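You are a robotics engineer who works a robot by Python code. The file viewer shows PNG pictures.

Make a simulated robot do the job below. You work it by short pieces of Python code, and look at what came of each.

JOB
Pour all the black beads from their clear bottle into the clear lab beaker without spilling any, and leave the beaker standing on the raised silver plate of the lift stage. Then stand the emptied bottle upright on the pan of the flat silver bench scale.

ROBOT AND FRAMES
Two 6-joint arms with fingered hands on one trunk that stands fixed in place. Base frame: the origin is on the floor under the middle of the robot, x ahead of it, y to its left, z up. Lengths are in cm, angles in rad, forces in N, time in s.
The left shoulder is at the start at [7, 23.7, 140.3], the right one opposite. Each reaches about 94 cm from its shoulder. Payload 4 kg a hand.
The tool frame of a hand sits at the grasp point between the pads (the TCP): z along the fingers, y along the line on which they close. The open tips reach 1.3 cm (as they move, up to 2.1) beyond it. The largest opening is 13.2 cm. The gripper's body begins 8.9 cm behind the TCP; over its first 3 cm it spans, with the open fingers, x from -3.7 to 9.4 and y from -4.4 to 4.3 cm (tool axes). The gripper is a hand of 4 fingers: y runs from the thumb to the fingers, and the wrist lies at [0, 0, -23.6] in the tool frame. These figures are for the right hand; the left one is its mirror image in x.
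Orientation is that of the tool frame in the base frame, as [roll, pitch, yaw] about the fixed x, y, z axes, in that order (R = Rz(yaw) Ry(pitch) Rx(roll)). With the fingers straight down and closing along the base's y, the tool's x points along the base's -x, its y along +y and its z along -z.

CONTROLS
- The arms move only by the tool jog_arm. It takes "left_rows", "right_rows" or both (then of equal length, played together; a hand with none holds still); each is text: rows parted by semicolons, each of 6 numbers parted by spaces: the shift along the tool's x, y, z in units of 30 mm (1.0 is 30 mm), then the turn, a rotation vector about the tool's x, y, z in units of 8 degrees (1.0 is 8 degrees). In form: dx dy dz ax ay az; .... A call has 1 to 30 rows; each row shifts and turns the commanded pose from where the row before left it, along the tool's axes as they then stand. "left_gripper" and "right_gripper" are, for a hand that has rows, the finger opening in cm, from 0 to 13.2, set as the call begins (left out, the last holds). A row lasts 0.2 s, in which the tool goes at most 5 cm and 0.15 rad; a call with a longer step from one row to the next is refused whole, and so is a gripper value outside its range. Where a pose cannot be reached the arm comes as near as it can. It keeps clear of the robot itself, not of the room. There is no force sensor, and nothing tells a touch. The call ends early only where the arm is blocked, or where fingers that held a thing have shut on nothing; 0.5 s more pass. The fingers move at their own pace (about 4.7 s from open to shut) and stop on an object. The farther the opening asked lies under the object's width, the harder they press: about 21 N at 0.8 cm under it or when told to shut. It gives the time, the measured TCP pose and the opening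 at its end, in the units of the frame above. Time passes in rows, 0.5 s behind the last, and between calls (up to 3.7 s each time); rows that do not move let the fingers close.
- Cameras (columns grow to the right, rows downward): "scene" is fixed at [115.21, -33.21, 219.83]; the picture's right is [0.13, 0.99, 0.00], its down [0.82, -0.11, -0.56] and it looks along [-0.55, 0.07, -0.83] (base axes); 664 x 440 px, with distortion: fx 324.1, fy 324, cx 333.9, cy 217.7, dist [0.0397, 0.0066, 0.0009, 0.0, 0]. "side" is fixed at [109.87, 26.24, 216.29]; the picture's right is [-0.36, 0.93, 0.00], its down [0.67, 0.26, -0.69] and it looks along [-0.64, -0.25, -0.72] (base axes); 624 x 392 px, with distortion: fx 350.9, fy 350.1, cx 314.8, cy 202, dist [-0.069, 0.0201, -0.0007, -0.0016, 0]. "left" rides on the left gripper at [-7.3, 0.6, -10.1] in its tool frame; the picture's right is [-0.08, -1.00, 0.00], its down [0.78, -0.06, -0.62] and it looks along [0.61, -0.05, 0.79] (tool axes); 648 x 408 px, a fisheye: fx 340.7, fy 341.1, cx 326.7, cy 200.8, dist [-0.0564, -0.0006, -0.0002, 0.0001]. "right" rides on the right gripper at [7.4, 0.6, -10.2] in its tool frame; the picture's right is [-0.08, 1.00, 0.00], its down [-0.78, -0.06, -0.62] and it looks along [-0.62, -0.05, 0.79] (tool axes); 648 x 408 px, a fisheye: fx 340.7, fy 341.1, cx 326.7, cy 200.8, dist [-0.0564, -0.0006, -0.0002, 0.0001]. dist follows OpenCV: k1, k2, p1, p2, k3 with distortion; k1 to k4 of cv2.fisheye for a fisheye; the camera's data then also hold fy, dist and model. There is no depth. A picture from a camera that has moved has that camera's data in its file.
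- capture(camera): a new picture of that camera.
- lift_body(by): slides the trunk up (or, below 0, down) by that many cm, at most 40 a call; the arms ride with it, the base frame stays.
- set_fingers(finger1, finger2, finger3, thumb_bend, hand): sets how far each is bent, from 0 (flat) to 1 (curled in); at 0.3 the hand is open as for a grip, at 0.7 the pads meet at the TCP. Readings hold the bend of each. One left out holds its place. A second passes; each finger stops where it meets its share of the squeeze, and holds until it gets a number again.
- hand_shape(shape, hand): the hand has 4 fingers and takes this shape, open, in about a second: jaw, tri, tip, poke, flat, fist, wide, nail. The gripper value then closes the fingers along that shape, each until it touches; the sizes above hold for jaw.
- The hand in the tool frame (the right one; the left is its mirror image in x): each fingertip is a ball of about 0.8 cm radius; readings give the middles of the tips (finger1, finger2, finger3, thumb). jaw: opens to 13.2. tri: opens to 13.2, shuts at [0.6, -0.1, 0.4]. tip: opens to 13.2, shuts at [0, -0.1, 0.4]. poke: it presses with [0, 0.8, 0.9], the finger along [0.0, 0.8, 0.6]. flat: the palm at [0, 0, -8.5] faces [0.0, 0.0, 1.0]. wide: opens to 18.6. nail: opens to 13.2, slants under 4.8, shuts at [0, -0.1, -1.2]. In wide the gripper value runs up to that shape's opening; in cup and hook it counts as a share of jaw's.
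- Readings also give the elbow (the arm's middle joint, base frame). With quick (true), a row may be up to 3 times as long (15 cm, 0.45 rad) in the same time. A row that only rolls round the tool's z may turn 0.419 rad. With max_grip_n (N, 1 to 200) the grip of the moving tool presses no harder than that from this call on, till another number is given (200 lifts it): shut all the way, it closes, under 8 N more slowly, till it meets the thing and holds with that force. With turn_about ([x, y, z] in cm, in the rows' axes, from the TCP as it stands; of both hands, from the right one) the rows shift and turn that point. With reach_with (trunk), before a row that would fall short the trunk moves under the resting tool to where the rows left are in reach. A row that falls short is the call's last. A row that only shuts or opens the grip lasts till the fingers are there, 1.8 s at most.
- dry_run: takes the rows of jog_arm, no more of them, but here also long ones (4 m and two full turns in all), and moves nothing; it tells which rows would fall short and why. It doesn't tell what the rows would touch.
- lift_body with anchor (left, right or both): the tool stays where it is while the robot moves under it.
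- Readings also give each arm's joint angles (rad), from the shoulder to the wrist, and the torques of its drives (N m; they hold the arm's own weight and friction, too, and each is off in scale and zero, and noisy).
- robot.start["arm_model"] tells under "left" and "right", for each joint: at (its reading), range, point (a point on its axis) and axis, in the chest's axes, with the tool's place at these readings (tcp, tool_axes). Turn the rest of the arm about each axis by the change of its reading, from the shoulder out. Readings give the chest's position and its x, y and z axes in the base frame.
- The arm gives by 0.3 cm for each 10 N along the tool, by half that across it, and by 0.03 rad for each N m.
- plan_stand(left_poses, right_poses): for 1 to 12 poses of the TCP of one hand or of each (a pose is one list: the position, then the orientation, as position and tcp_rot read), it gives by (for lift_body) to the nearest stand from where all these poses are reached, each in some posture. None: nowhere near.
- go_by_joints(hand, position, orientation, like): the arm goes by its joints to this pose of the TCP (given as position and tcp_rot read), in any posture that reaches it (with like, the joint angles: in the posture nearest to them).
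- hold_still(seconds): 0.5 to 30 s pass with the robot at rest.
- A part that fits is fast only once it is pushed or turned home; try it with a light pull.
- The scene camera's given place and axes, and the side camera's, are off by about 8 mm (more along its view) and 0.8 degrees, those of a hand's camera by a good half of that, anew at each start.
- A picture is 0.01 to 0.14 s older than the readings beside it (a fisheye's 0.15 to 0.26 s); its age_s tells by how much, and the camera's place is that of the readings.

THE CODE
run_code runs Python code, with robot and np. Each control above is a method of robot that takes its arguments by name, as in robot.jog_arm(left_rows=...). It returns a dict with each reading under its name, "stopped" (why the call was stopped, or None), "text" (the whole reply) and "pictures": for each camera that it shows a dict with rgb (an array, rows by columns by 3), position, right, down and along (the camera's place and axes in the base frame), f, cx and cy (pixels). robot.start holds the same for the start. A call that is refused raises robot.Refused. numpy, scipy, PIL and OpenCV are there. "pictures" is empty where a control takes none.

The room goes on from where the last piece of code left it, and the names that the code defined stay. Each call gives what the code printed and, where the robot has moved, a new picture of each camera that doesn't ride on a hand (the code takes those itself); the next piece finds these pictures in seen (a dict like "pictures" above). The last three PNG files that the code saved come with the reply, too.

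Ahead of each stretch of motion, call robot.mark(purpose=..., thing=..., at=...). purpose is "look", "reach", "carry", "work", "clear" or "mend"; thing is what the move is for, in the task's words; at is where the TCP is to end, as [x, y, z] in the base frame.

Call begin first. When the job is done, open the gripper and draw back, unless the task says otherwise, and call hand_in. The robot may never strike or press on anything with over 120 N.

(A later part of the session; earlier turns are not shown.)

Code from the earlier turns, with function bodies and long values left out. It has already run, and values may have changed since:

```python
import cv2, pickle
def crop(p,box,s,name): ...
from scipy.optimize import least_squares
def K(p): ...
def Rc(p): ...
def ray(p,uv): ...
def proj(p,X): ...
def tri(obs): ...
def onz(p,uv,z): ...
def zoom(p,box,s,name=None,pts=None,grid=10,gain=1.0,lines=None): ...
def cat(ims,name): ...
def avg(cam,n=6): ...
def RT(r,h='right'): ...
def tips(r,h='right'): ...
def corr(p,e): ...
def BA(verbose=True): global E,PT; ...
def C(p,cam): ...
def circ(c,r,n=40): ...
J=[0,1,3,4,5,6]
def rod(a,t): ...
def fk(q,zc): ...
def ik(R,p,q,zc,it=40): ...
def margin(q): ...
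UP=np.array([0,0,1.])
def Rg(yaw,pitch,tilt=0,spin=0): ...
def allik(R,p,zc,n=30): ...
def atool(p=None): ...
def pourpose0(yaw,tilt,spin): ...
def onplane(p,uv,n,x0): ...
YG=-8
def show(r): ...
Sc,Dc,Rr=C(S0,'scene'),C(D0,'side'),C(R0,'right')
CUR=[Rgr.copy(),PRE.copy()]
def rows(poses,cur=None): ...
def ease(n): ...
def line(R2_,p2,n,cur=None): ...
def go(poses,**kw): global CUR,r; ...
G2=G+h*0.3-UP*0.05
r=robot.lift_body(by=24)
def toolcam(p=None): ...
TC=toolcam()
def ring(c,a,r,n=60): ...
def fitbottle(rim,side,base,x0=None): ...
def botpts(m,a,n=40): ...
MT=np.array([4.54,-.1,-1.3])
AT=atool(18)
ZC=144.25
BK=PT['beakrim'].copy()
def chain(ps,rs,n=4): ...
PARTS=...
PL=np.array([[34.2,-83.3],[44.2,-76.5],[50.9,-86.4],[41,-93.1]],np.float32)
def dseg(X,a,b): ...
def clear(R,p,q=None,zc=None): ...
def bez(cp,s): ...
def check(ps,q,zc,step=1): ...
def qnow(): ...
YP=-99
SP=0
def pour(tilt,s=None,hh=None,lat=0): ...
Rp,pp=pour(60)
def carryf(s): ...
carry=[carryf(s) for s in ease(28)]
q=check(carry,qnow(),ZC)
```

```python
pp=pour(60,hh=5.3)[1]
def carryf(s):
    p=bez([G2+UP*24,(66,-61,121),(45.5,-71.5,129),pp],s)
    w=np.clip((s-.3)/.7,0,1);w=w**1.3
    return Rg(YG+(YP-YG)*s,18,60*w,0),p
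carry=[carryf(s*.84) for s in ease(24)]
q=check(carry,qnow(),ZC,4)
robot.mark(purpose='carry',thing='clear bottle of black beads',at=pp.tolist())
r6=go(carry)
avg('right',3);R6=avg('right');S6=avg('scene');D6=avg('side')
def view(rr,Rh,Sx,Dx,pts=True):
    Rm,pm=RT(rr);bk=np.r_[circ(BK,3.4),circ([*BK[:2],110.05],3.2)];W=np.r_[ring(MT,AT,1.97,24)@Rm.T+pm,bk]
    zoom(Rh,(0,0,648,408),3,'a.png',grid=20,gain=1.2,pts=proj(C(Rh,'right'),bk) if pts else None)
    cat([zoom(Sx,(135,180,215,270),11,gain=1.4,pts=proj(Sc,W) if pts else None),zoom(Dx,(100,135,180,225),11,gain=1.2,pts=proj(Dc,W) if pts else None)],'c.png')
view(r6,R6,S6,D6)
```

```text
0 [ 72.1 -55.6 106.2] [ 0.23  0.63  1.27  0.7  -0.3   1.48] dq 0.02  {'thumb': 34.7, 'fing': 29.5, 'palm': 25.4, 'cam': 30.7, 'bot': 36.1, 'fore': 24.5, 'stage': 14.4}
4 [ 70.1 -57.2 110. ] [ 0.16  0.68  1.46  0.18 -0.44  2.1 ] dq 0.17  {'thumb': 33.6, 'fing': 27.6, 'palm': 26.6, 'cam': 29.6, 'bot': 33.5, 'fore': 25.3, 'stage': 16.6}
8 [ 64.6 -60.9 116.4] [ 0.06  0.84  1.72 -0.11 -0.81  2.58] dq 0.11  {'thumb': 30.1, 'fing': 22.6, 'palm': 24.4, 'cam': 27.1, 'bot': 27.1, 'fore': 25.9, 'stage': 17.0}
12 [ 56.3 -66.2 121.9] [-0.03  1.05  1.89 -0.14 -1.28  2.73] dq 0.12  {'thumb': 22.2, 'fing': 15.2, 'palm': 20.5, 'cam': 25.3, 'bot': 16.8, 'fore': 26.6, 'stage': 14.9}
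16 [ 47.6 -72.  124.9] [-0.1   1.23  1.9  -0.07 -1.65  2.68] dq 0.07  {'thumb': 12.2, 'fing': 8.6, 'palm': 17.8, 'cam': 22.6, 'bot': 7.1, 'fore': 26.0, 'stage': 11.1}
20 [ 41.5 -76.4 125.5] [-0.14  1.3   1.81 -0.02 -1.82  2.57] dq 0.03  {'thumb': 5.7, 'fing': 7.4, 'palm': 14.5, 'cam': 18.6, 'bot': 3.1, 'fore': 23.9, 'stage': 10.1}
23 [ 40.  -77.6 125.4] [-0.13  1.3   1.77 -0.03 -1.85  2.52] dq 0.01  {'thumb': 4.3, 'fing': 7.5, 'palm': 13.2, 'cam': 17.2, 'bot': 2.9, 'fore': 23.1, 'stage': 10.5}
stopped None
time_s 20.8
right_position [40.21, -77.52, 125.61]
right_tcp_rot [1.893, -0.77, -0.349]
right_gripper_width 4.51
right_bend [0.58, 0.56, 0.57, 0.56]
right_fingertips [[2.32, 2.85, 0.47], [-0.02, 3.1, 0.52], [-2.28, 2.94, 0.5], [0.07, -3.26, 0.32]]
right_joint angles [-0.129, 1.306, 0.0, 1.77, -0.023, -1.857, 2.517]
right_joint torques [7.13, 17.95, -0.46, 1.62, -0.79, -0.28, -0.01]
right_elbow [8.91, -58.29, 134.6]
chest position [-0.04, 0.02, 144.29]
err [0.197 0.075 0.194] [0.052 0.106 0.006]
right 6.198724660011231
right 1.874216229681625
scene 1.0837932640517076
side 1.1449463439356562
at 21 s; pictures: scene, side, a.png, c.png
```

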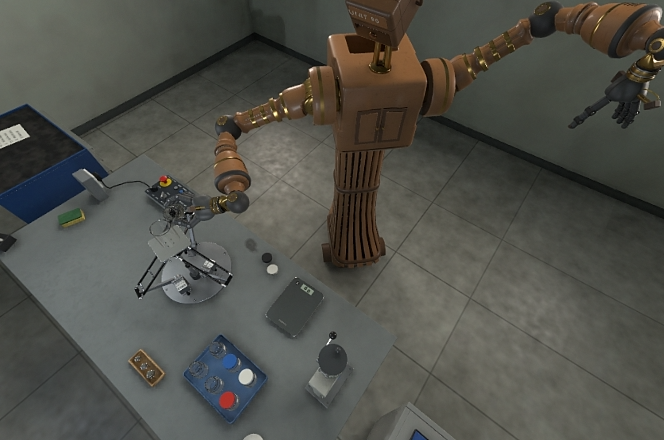

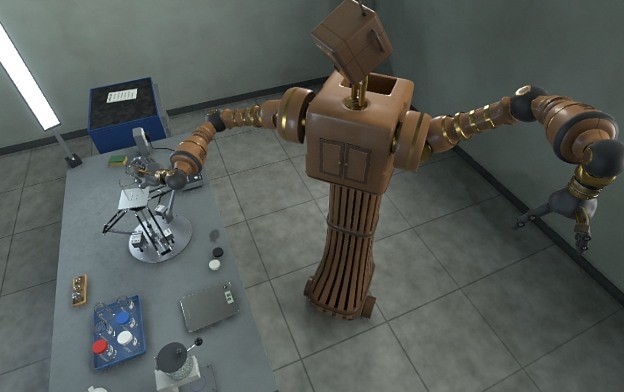

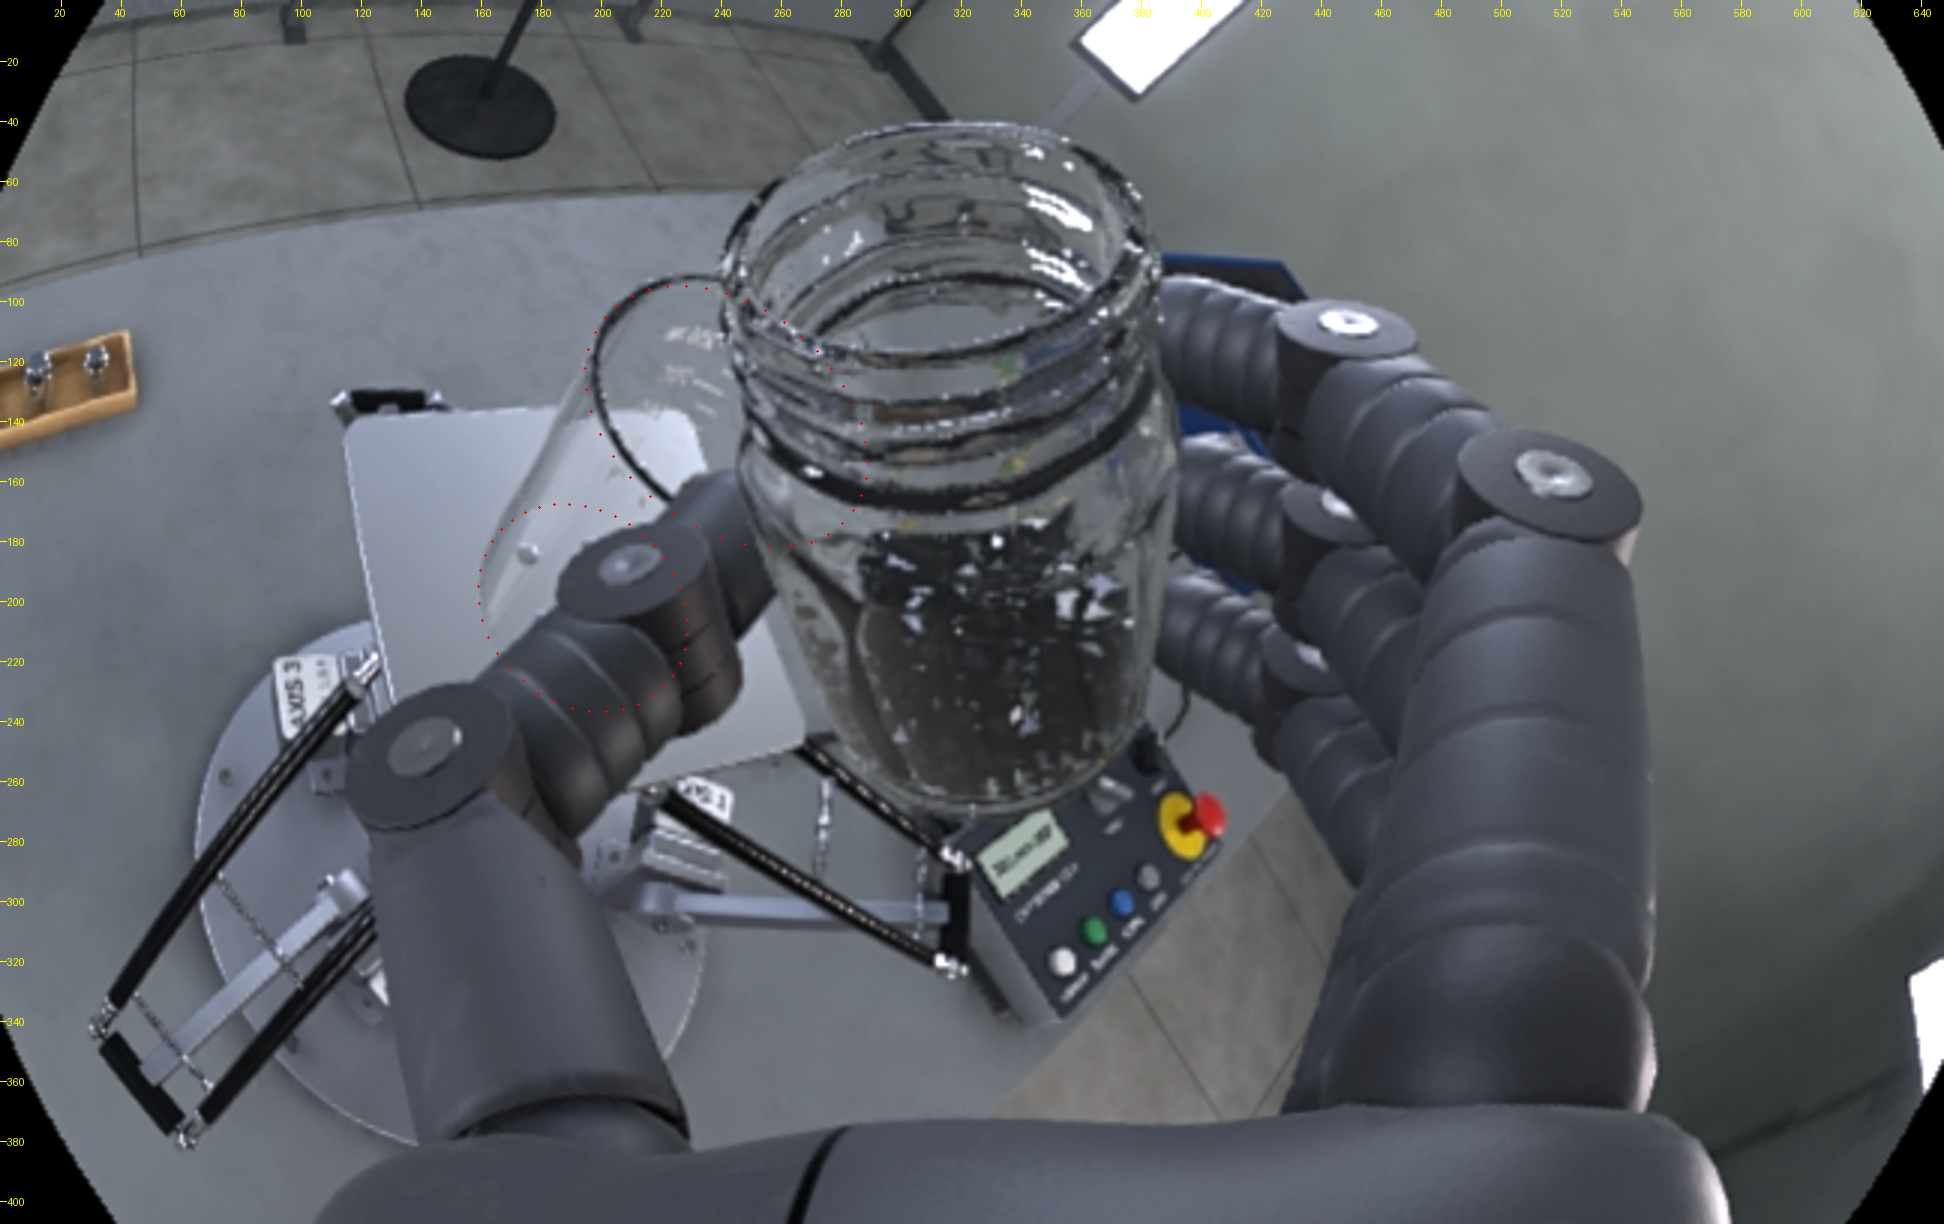

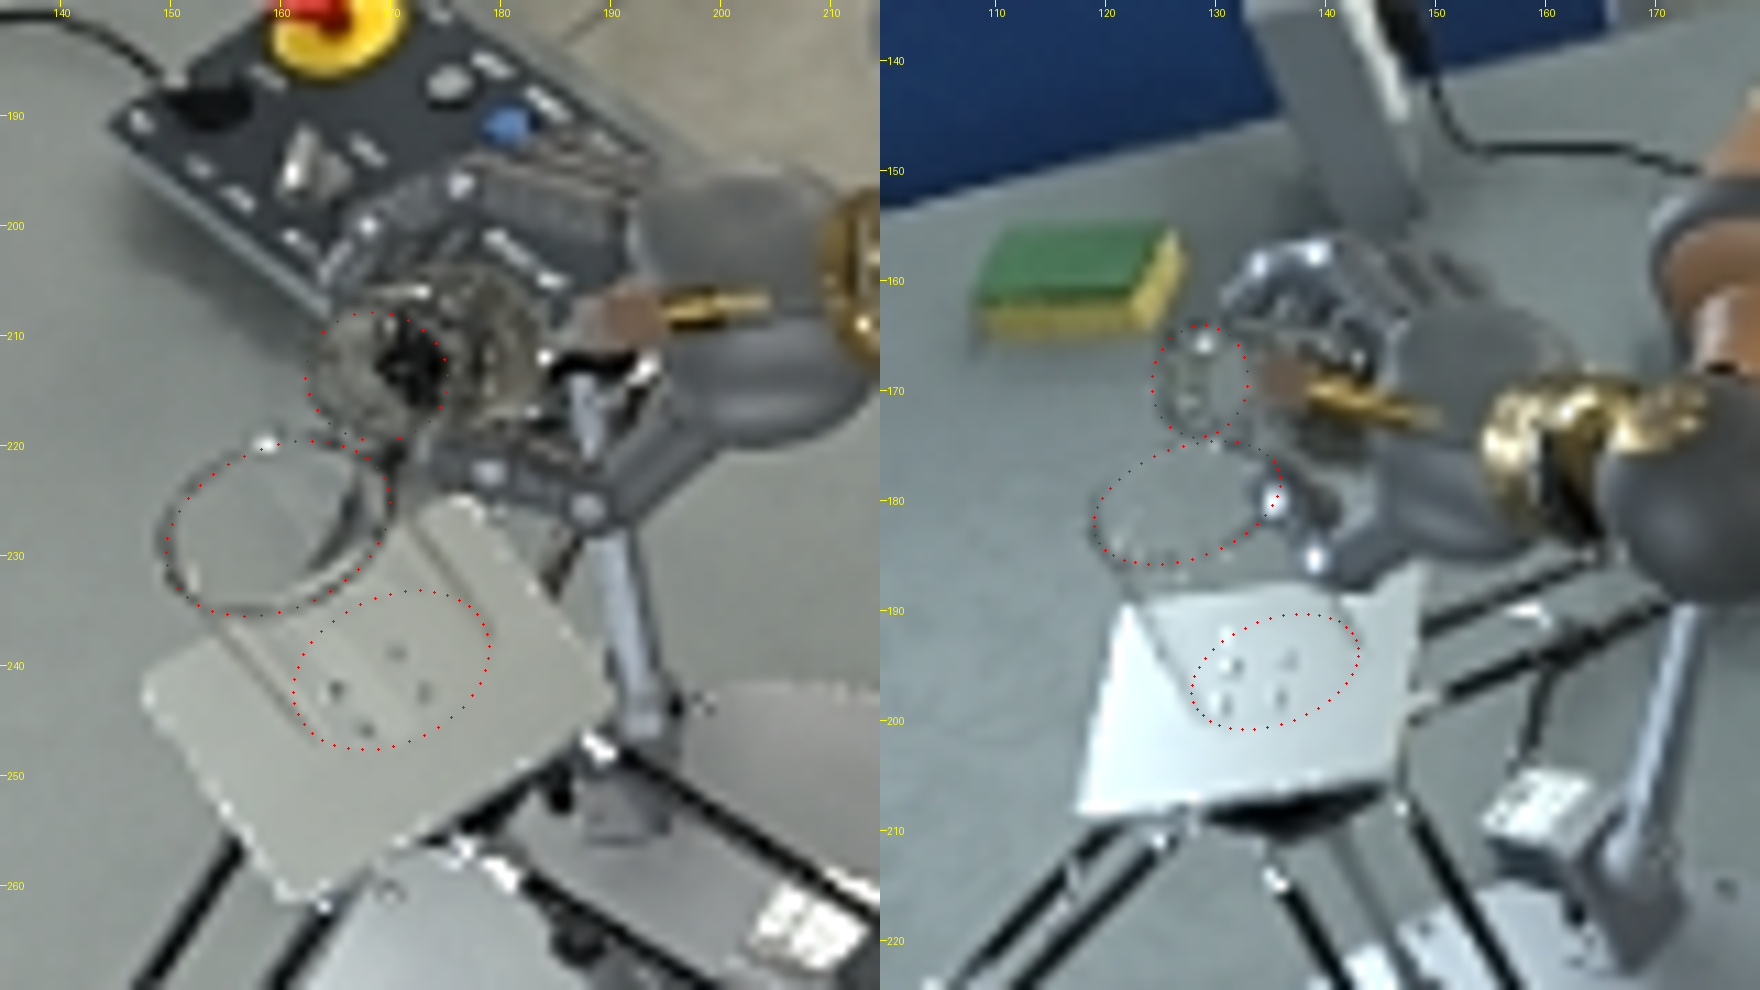

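```python
def pour(tilt,s=None,hh=None,lat=0):
    R=Rg(YP,18,tilt,SP);y=np.radians(YP);d=np.array([-np.sin(y),np.cos(y),0]);hv=np.array([np.cos(y),np.sin(y),0])
    t=np.radians(tilt);dn=d*np.cos(t)-UP*np.sin(t)
    if s is None: s=np.interp(tilt,[60,75,90,105,135,150],[-2.8,-1.8,-1.4,-1.2,-1.2,-1.4])
    if hh is None: hh=np.interp(tilt,[60,75,90,105,135,150],[5.3,2.6,1.3,.8,.2,.4])
    lip=BK+d*s+UP*hh+hv*lat
    return R,lip-dn*2.05-R@MT
ps=[]
for u in ease(16):
    ps.append(carryf(.84+.16*u/.65) if u<.65 else pour(60+14*(u-.65)/.35))
q=check(ps,qnow(),ZC,2)
robot.mark(purpose='carry',thing='clear bottle of black beads',at=ps[-1][1].tolist())
r7=go(ps)
avg('right',3);R7=avg('right');S7=avg('scene');D7=avg('side')
view(r7,R7,S7,D7)
```

```text
0 [ 39.9 -77.7 125.4] [-0.13  1.3   1.76 -0.03 -1.85  2.52] dq 0.01  {'thumb': 4.2, 'fing': 7.5, 'palm': 13.1, 'cam': 17.1, 'bot': 2.9, 'fore': 23.0, 'stage': 10.4}
2 [ 39.1 -78.4 125.3] [-0.13  1.29  1.74 -0.04 -1.87  2.48] dq 0.02  {'thumb': 3.7, 'fing': 7.7, 'palm': 12.3, 'cam': 16.2, 'bot': 2.9, 'fore': 22.4, 'stage': 10.1}
4 [ 37.7 -79.5 125.1] [-0.11  1.27  1.69 -0.06 -1.89  2.42] dq 0.04  {'thumb': 2.9, 'fing': 8.0, 'palm': 10.9, 'cam': 14.7, 'bot': 3.3, 'fore': 21.2, 'stage': 9.8}
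6 [ 36.  -81.  124.7] [-0.09  1.24  1.62 -0.11 -1.91  2.33] dq 0.05  {'thumb': 1.9, 'fing': 8.4, 'palm': 9.0, 'cam': 12.7, 'bot': 3.6, 'fore': 19.5, 'stage': 9.5}
8 [ 34.3 -82.6 124.2] [-0.04  1.2   1.53 -0.18 -1.93  2.22] dq 0.05  {'thumb': 1.2, 'fing': 8.6, 'palm': 6.7, 'cam': 10.3, 'bot': 3.8, 'fore': 17.3, 'stage': 8.4}
10 [ 34.1 -83.1 123.6] [ 0.02  1.12  1.47 -0.3  -1.92  2.07] dq 0.08  {'thumb': 0.9, 'fing': 7.9, 'palm': 5.4, 'cam': 8.6, 'bot': 3.1, 'fore': 16.1, 'stage': 7.4}
12 [ 34.5 -83.1 123.1] [ 0.07  1.07  1.43 -0.4  -1.9   1.94] dq 0.06  {'thumb': 0.8, 'fing': 7.1, 'palm': 4.7, 'cam': 7.4, 'bot': 2.3, 'fore': 15.7, 'stage': 6.6}
14 [ 34.7 -83.2 122.8] [ 0.09  1.04  1.4  -0.45 -1.88  1.87] dq 0.03  {'thumb': 0.8, 'fing': 6.6, 'palm': 4.4, 'cam': 6.8, 'bot': 1.8, 'fore': 15.5, 'stage': 6.2}
15 [ 34.8 -83.2 122.7] [ 0.09  1.03  1.4  -0.46 -1.88  1.86] dq 0.01  {'thumb': 0.8, 'fing': 6.6, 'palm': 4.4, 'cam': 6.7, 'bot': 1.8, 'fore': 15.5, 'stage': 6.2}
stopped None
time_s 24.7
right_position [34.95, -82.98, 122.89]
right_tcp_rot [1.661, -0.266, -0.487]
right_gripper_width 4.51
right_bend [0.58, 0.56, 0.57, 0.56]
right_fingertips [[2.32, 2.85, 0.47], [-0.02, 3.1, 0.52], [-2.28, 2.94, 0.5], [0.07, -3.26, 0.32]]
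right_joint angles [0.099, 1.028, 0.0, 1.401, -0.463, -1.888, 1.855]
right_joint torques [8.64, 18.42, -0.24, 3.67, -0.85, 0.01, -0.03]
right_elbow [11.62, -54.03, 126.11]
chest position [-0.04, -0.0, 144.29]
err [0.169 0.208 0.163] [ 0.069 -0.085 -0.2  ]
right 10.020738867193947
right 1.3934980328387276
scene 1.0850900070511815
side 1.143160793551864
at 25 s; pictures: scene, side, a.png, c.png
```

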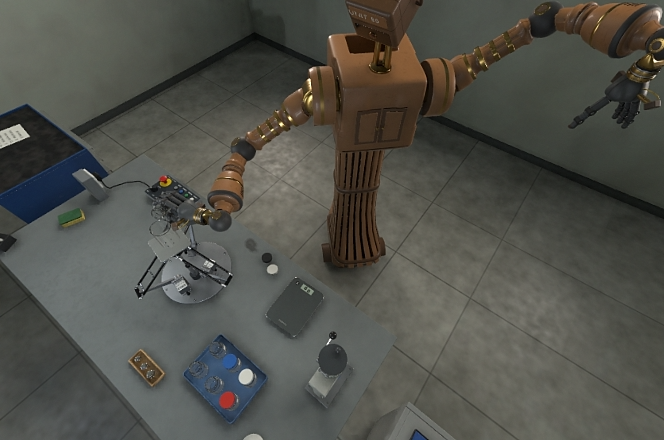

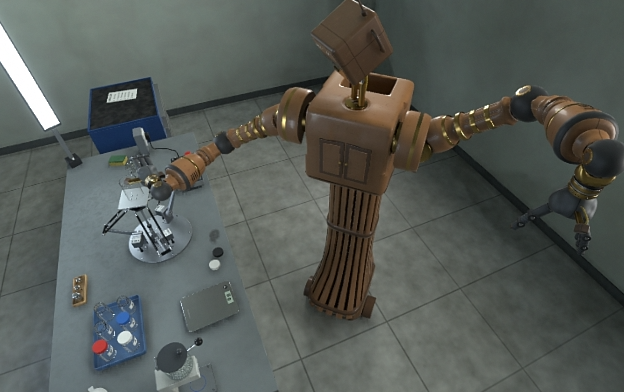

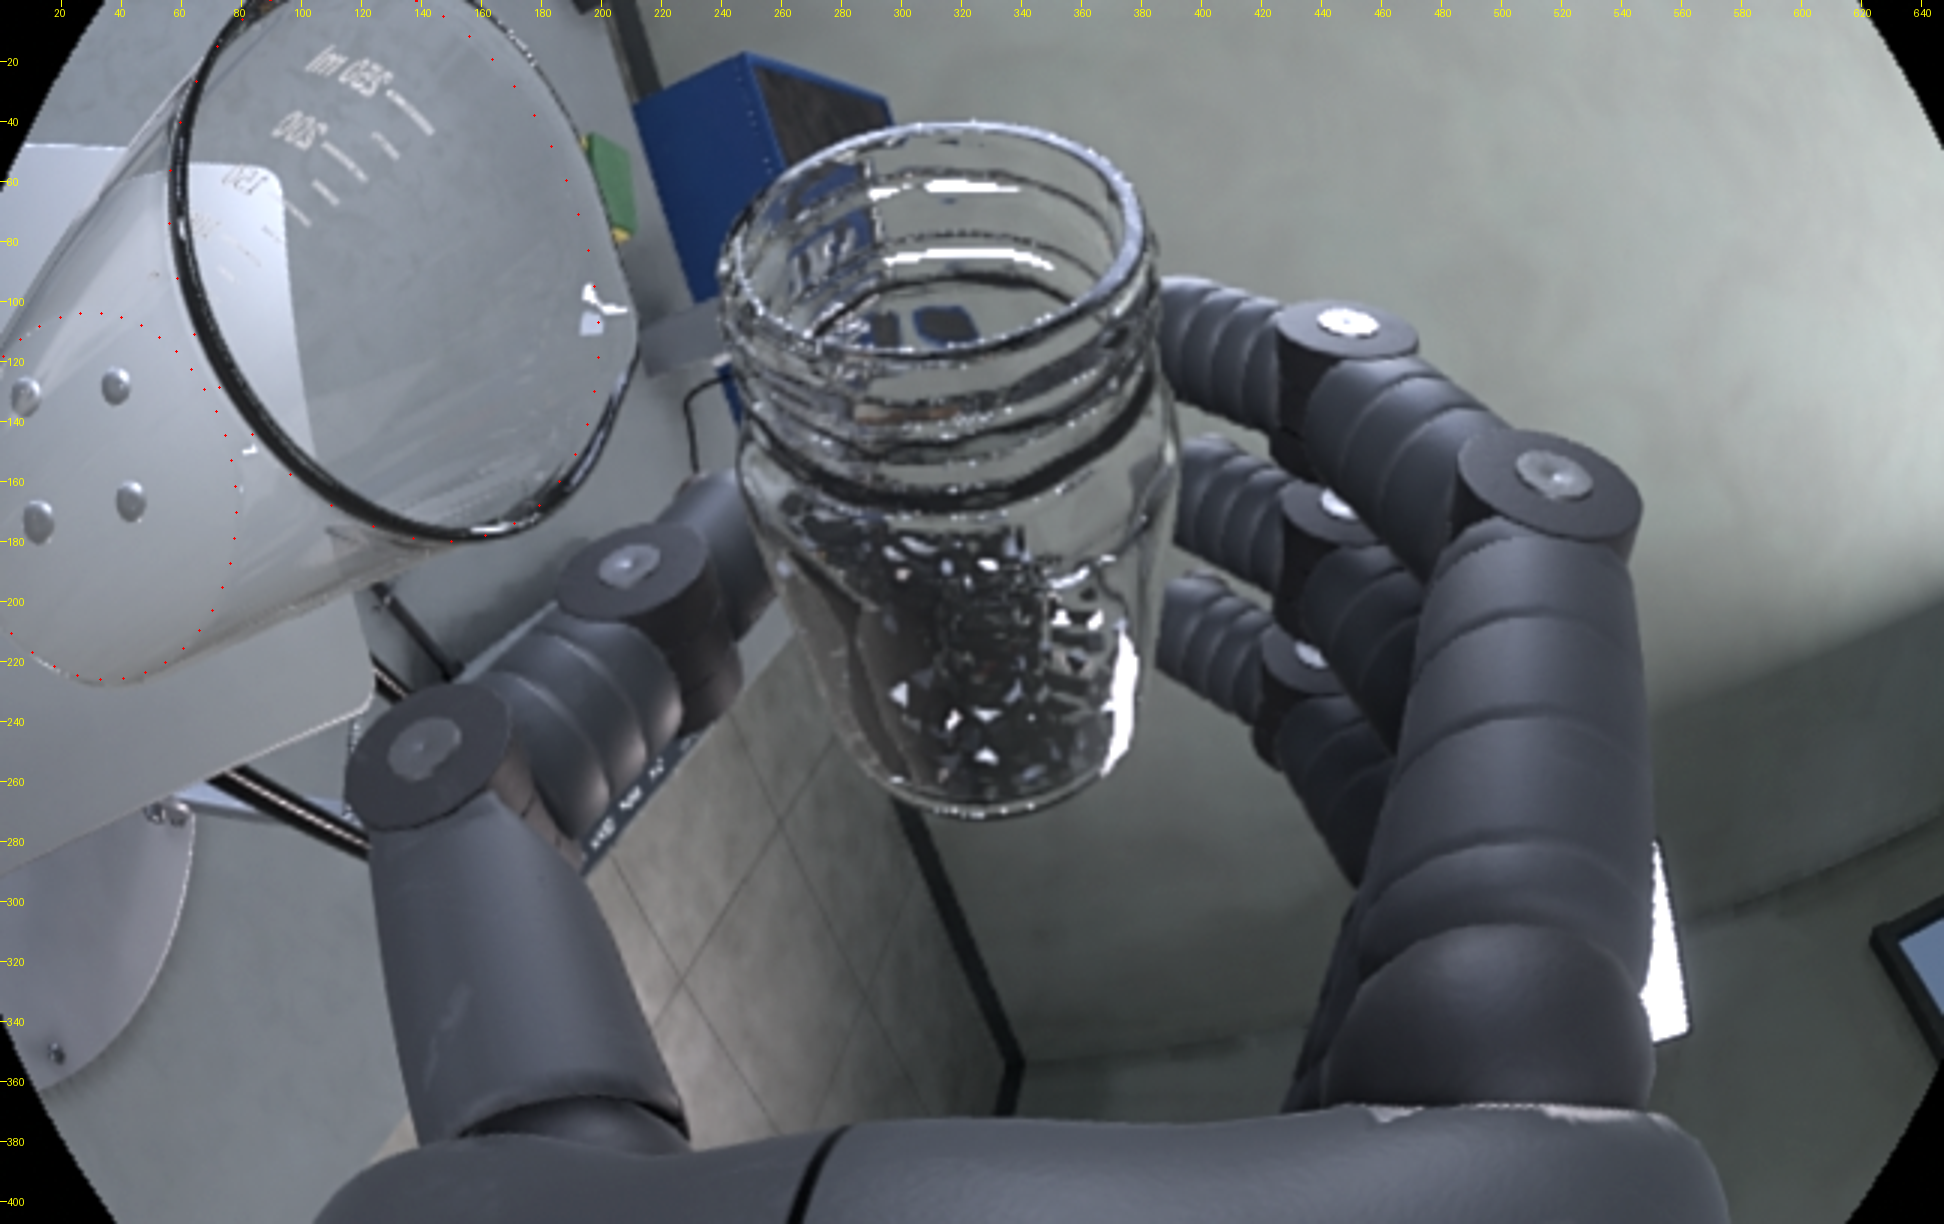

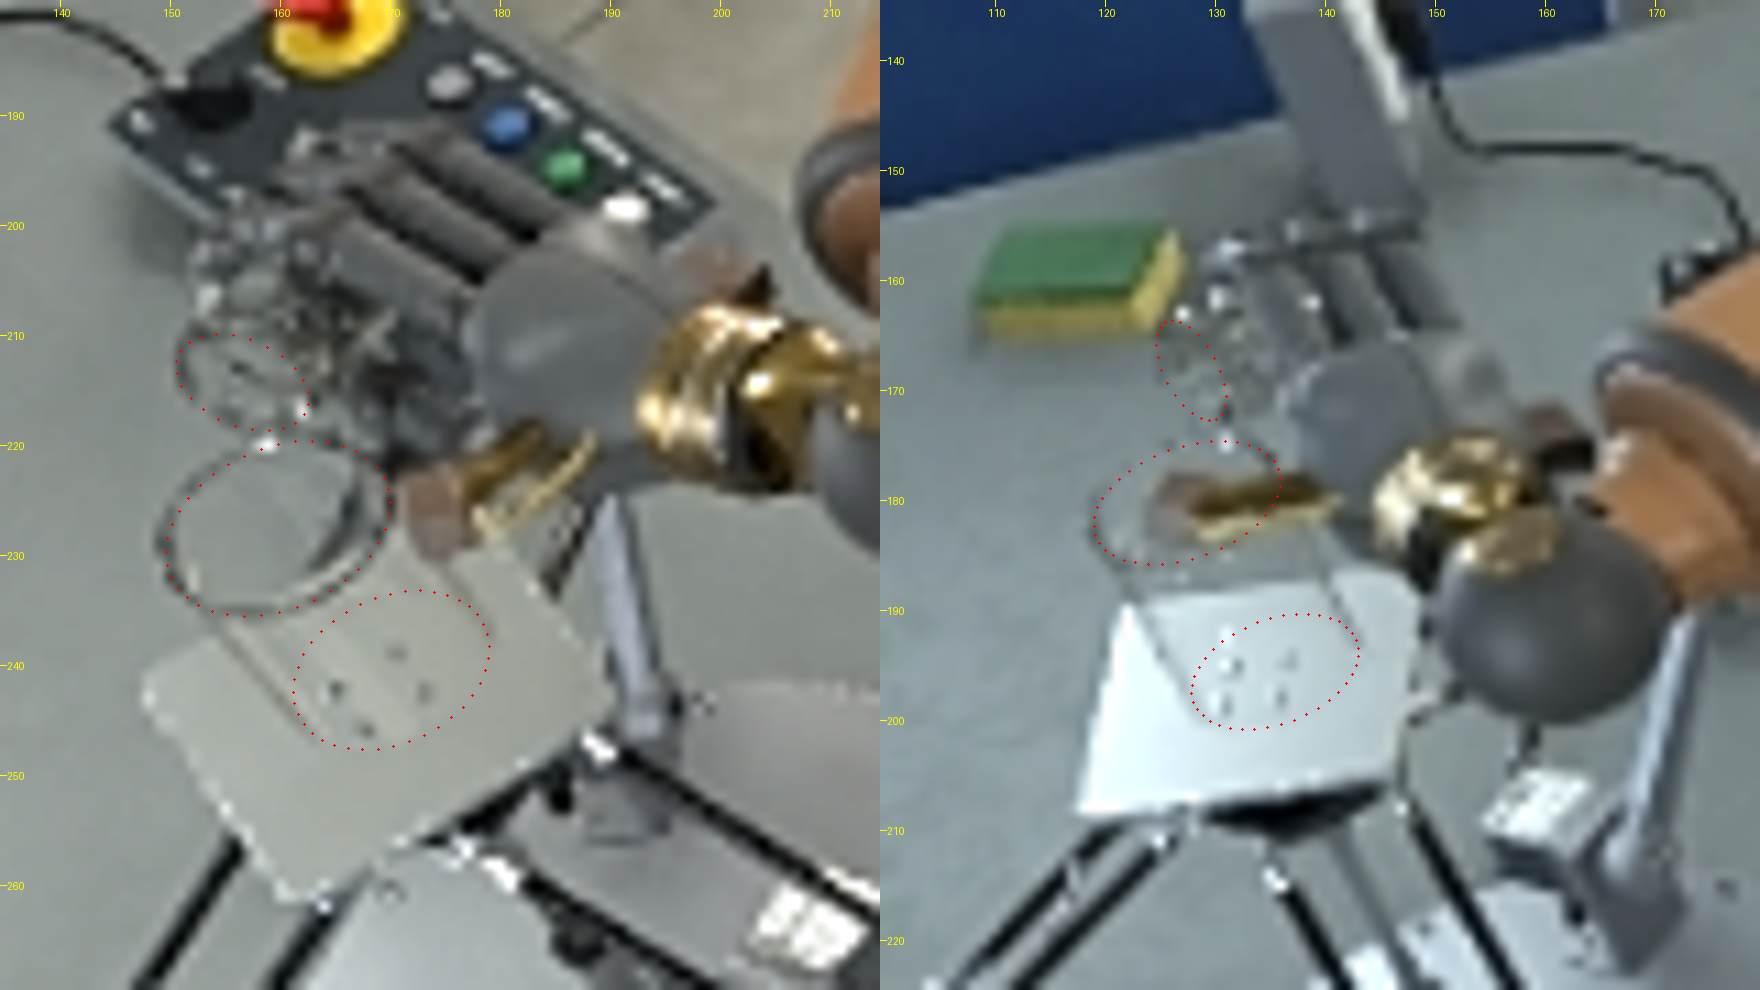

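```python
def camat(R,p):
    q=dict(TC);q['position']=R@TC['position']+p
    for k in ['right','down','along']:q[k]=R@TC[k]
    return q
c7=camat(*CUR);c6=camat(*carry[-1])
rim7=[(75,10),(62,40),(59,65),(63.5,100),(76,130),(96,155),(121,171),(150,177),(175,172),(190,157),(165,7),(183.5,32),(195.5,55)]
rim6=[(230,92),(210,98),(199,115),(198.5,130),(205,147),(220,163)]
def res(x):
    o=[]
    for c,pts in ((c7,rim7),(c6,rim6)):
        for uv in pts: o.append(np.linalg.norm(onz(c,uv,x[2])[:2]-x[:2])-x[3])
    return o
s=least_squares(res,np.r_[BK,3.4]);print(s.x,np.round(s.fun,2),BK)
print('spout',onz(c7,(212,112),s.x[2])-s.x[:3])
for uv in [(43.5,166.5),(12.5,173.5),(8,131.5),(38,128)]: print(onz(c7,uv,110.05))
print([PT[k] for k in ['h1','h2','h3','h4']])
```

```text
[ 41.717 -84.413 119.406   3.411] [-0.1  -0.1  -0.08 -0.02  0.03  0.04 -0.01 -0.08 -0.08 -0.13  0.1   0.06  0.11 -0.14 -0.09  0.01  0.12  0.2   0.15] [ 41.664 -84.447 119.182]
spout [-3.717 -1.013  0.   ]
[ 40.914 -84.568 110.05 ]
[ 42.648 -83.352 110.05 ]
[ 43.827 -85.103 110.05 ]
[ 42.105 -86.272 110.05 ]
[array([ 40.956, -84.366, 110.053]), array([ 42.776, -83.269, 109.99 ]), array([ 43.928, -85.04 , 109.949]), array([ 42.155, -86.199, 110.051])]
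at 25 s; pictures: none, as the robot has not moved
```

```python
BK0=BK.copy();BKn=np.array([41.66,-84.5,119.3])
ps=[]
n=30
for i in range(1,n+1):
    BK=BK0+(BKn-BK0)*min(1,i/6);ps.append(pour(74+(106-74)*i/n))
q=check(ps,qnow(),ZC,6)
robot.mark(purpose='work',thing='pour the black beads into the clear lab beaker',at=pour(130)[1].tolist())
r8=go(ps)
avg('right',3);R8=avg('right');S8=avg('scene');D8=avg('side')
view(r8,R8,S8,D8,False)
```

```text
0 [ 34.9 -83.2 122.7] [ 0.1   1.02  1.39 -0.47 -1.88  1.84] dq 0.02  {'thumb': 0.8, 'fing': 6.3, 'palm': 4.3, 'cam': 6.4, 'bot': 1.5, 'fore': 15.4, 'stage': 6.1}
6 [ 35.2 -83.3 122.8] [ 0.13  0.99  1.36 -0.55 -1.86  1.71] dq 0.02  {'thumb': 1.0, 'fing': 6.1, 'palm': 4.1, 'cam': 5.8, 'bot': 1.3, 'fore': 15.2, 'stage': 6.0}
12 [ 35.5 -83.4 122.8] [ 0.15  0.96  1.33 -0.62 -1.84  1.6 ] dq 0.02  {'thumb': 1.1, 'fing': 5.8, 'palm': 4.0, 'cam': 5.2, 'bot': 1.0, 'fore': 15.1, 'stage': 5.8}
18 [ 35.9 -83.4 123. ] [ 0.17  0.94  1.3  -0.68 -1.82  1.48] dq 0.02  {'thumb': 1.2, 'fing': 5.7, 'palm': 4.0, 'cam': 4.8, 'bot': 1.0, 'fore': 15.0, 'stage': 5.9}
24 [ 36.3 -83.5 123.2] [ 0.19  0.92  1.28 -0.73 -1.8   1.37] dq 0.02  {'thumb': 1.3, 'fing': 5.7, 'palm': 4.0, 'cam': 4.5, 'bot': 1.0, 'fore': 14.9, 'stage': 6.1}
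29 [ 36.6 -83.5 123.4] [ 0.2   0.91  1.26 -0.78 -1.79  1.28] dq 0.02  {'thumb': 1.4, 'fing': 5.6, 'palm': 4.0, 'cam': 4.4, 'bot': 1.0, 'fore': 14.9, 'stage': 6.3}
stopped None
time_s 31.5
right_position [36.7, -83.53, 123.59]
right_tcp_rot [1.479, 0.262, -0.487]
right_gripper_width 4.51
right_bend [0.58, 0.56, 0.57, 0.56]
right_fingertips [[2.32, 2.85, 0.47], [-0.02, 3.1, 0.52], [-2.28, 2.94, 0.5], [0.07, -3.26, 0.32]]
right_joint angles [0.208, 0.906, 0.0, 1.258, -0.784, -1.787, 1.279]
right_joint torques [9.53, 17.36, -0.43, 5.4, -0.83, 0.11, -0.02]
right_elbow [14.83, -51.92, 123.13]
chest position [-0.04, 0.01, 144.29]
err [0.095 0.001 0.142] [-0.254 -0.076 -0.176]
right 10.493950302011598
right 10.933730125940471
scene 1.322799582717367
side 1.1416683161476475
at 34 s; pictures: scene, side, a.png, c.png
```

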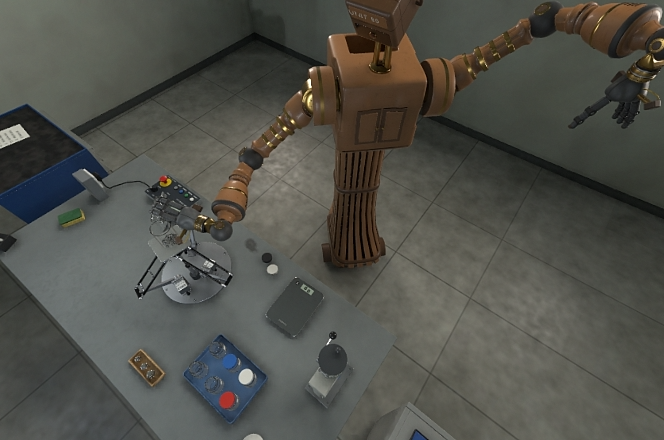

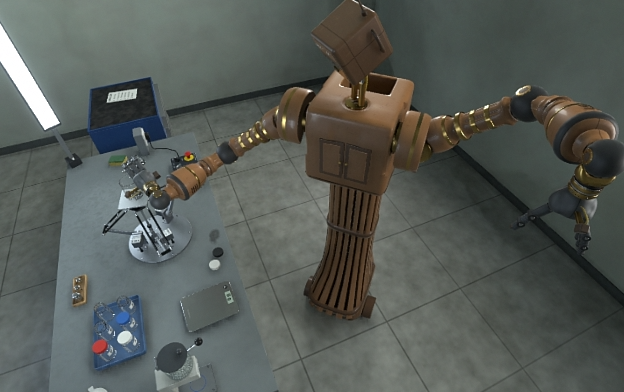

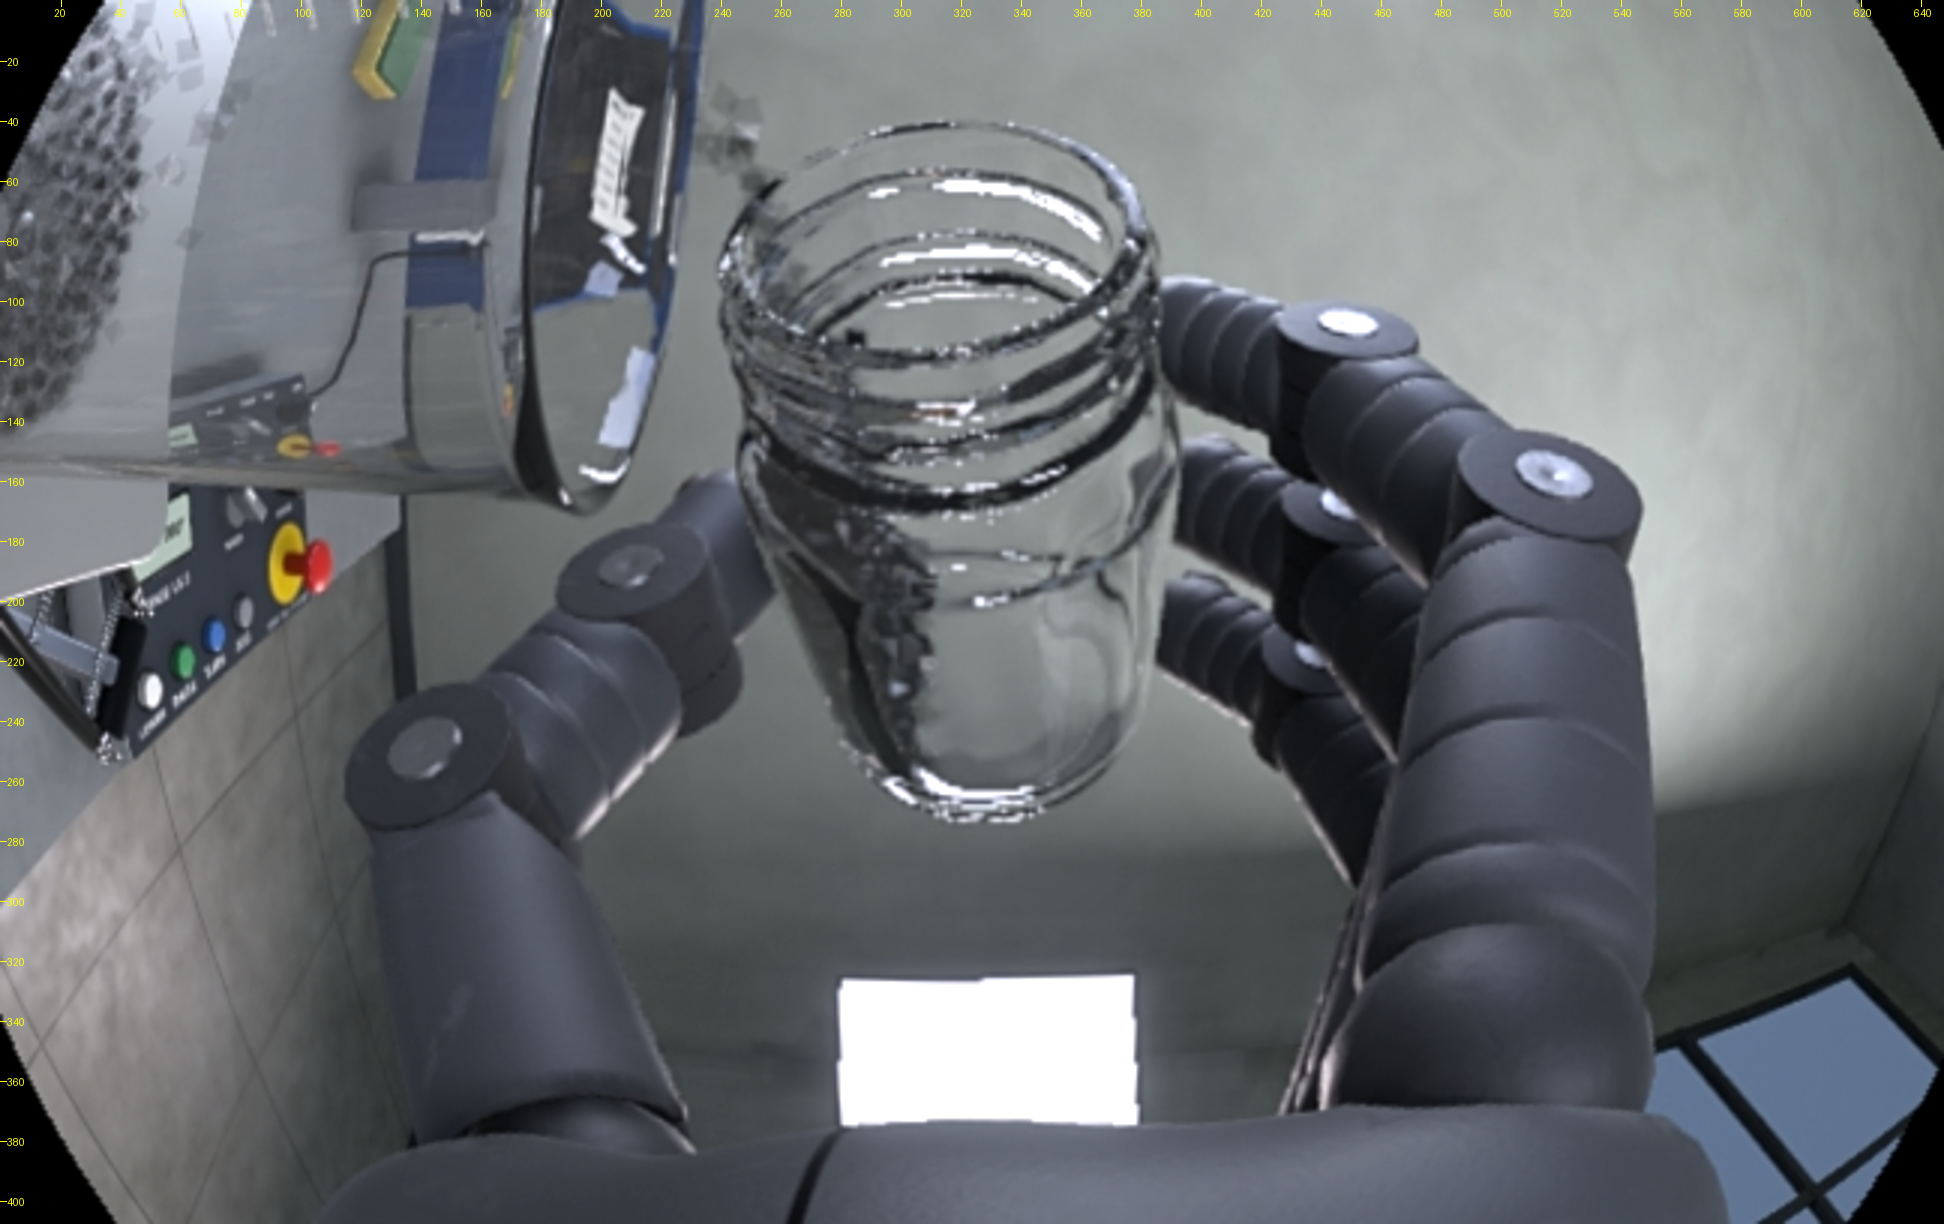

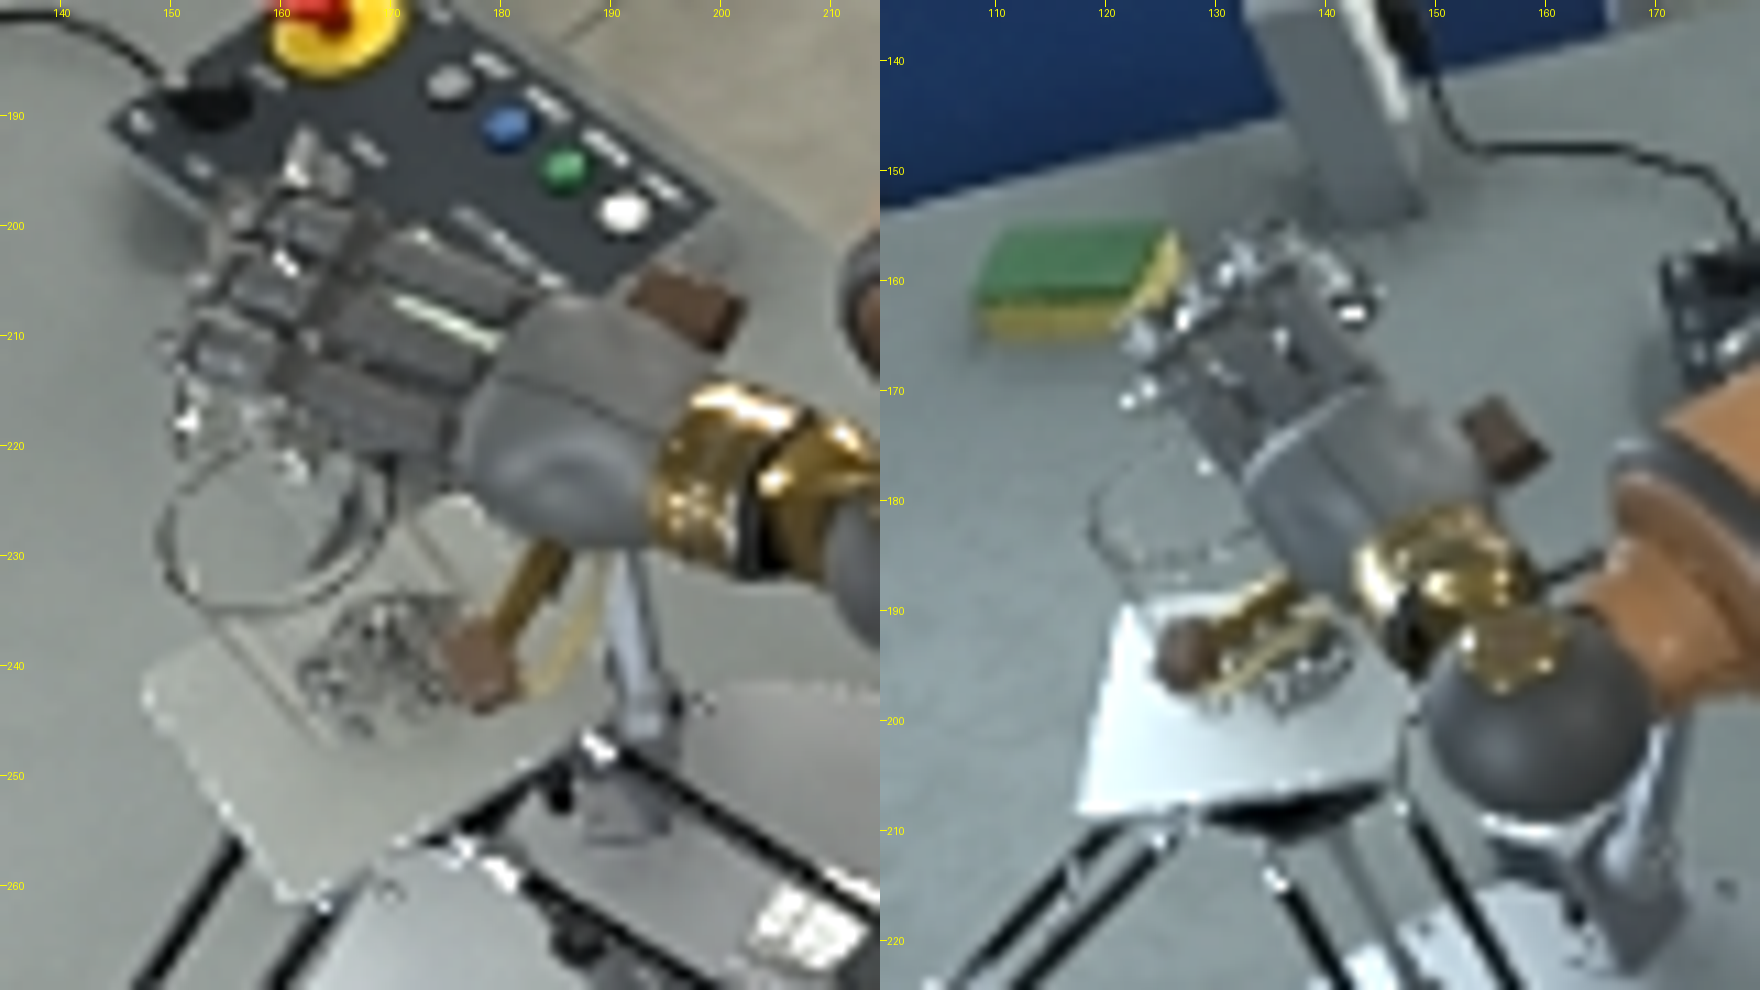

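```python
ps=[pour(106+(138-106)*(i/30)**1.25) for i in range(1,31)]
q=check(ps,qnow(),ZC,10)
r9=go(ps)
fr=[robot.capture(camera='right')['pictures']['right'] for i in range(4)]
R9=fr[-1];S9=avg('scene',2);D9=avg('side',2)
view(r9,R9,S9,D9,False)
zoom(R9,(200,10,420,290),5,'b.png',gain=1.3)
```

```text
0 [ 36.6 -83.5 123.5] [ 0.2   0.91  1.26 -0.78 -1.79  1.27] dq 0.01  {'thumb': 1.4, 'fing': 5.7, 'palm': 4.0, 'cam': 4.4, 'bot': 1.0, 'fore': 14.9, 'stage': 6.3}
10 [ 37.2 -83.6 123.8] [ 0.21  0.89  1.24 -0.84 -1.76  1.13] dq 0.02  {'thumb': 1.5, 'fing': 5.5, 'palm': 4.0, 'cam': 4.2, 'bot': 1.2, 'fore': 14.9, 'stage': 6.8}
20 [ 38.  -83.8 124.2] [ 0.22  0.87  1.21 -0.91 -1.71  0.95] dq 0.02  {'thumb': 1.6, 'fing': 4.9, 'palm': 4.0, 'cam': 4.1, 'bot': 1.3, 'fore': 14.9, 'stage': 5.6}
29 [ 38.9 -83.9 124.5] [ 0.22  0.86  1.2  -0.97 -1.67  0.77] dq 0.02  {'thumb': 1.8, 'fing': 4.3, 'palm': 4.1, 'cam': 3.8, 'bot': 1.4, 'fore': 14.9, 'stage': 4.2}
stopped None
time_s 40.2
right_position [39.03, -83.65, 124.7]
right_tcp_rot [1.239, 0.782, -0.607]
right_gripper_width 4.51
right_bend [0.58, 0.56, 0.57, 0.56]
right_fingertips [[2.32, 2.85, 0.47], [-0.02, 3.1, 0.52], [-2.28, 2.94, 0.5], [0.07, -3.26, 0.32]]
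right_joint angles [0.216, 0.862, 0.0, 1.215, -0.965, -1.674, 0.759]
right_joint torques [9.1, 17.02, -0.48, 5.63, -0.63, 0.09, 0.01]
right_elbow [15.15, -50.94, 122.04]
chest position [-0.01, 0.02, 144.29]
err [0.11  0.247 0.214] [-0.136 -0.11   0.17 ]
scene 1.0830589540987932
side 1.1420354388962537
at 40 s; pictures: scene, side, a.png, c.png, b.png
```

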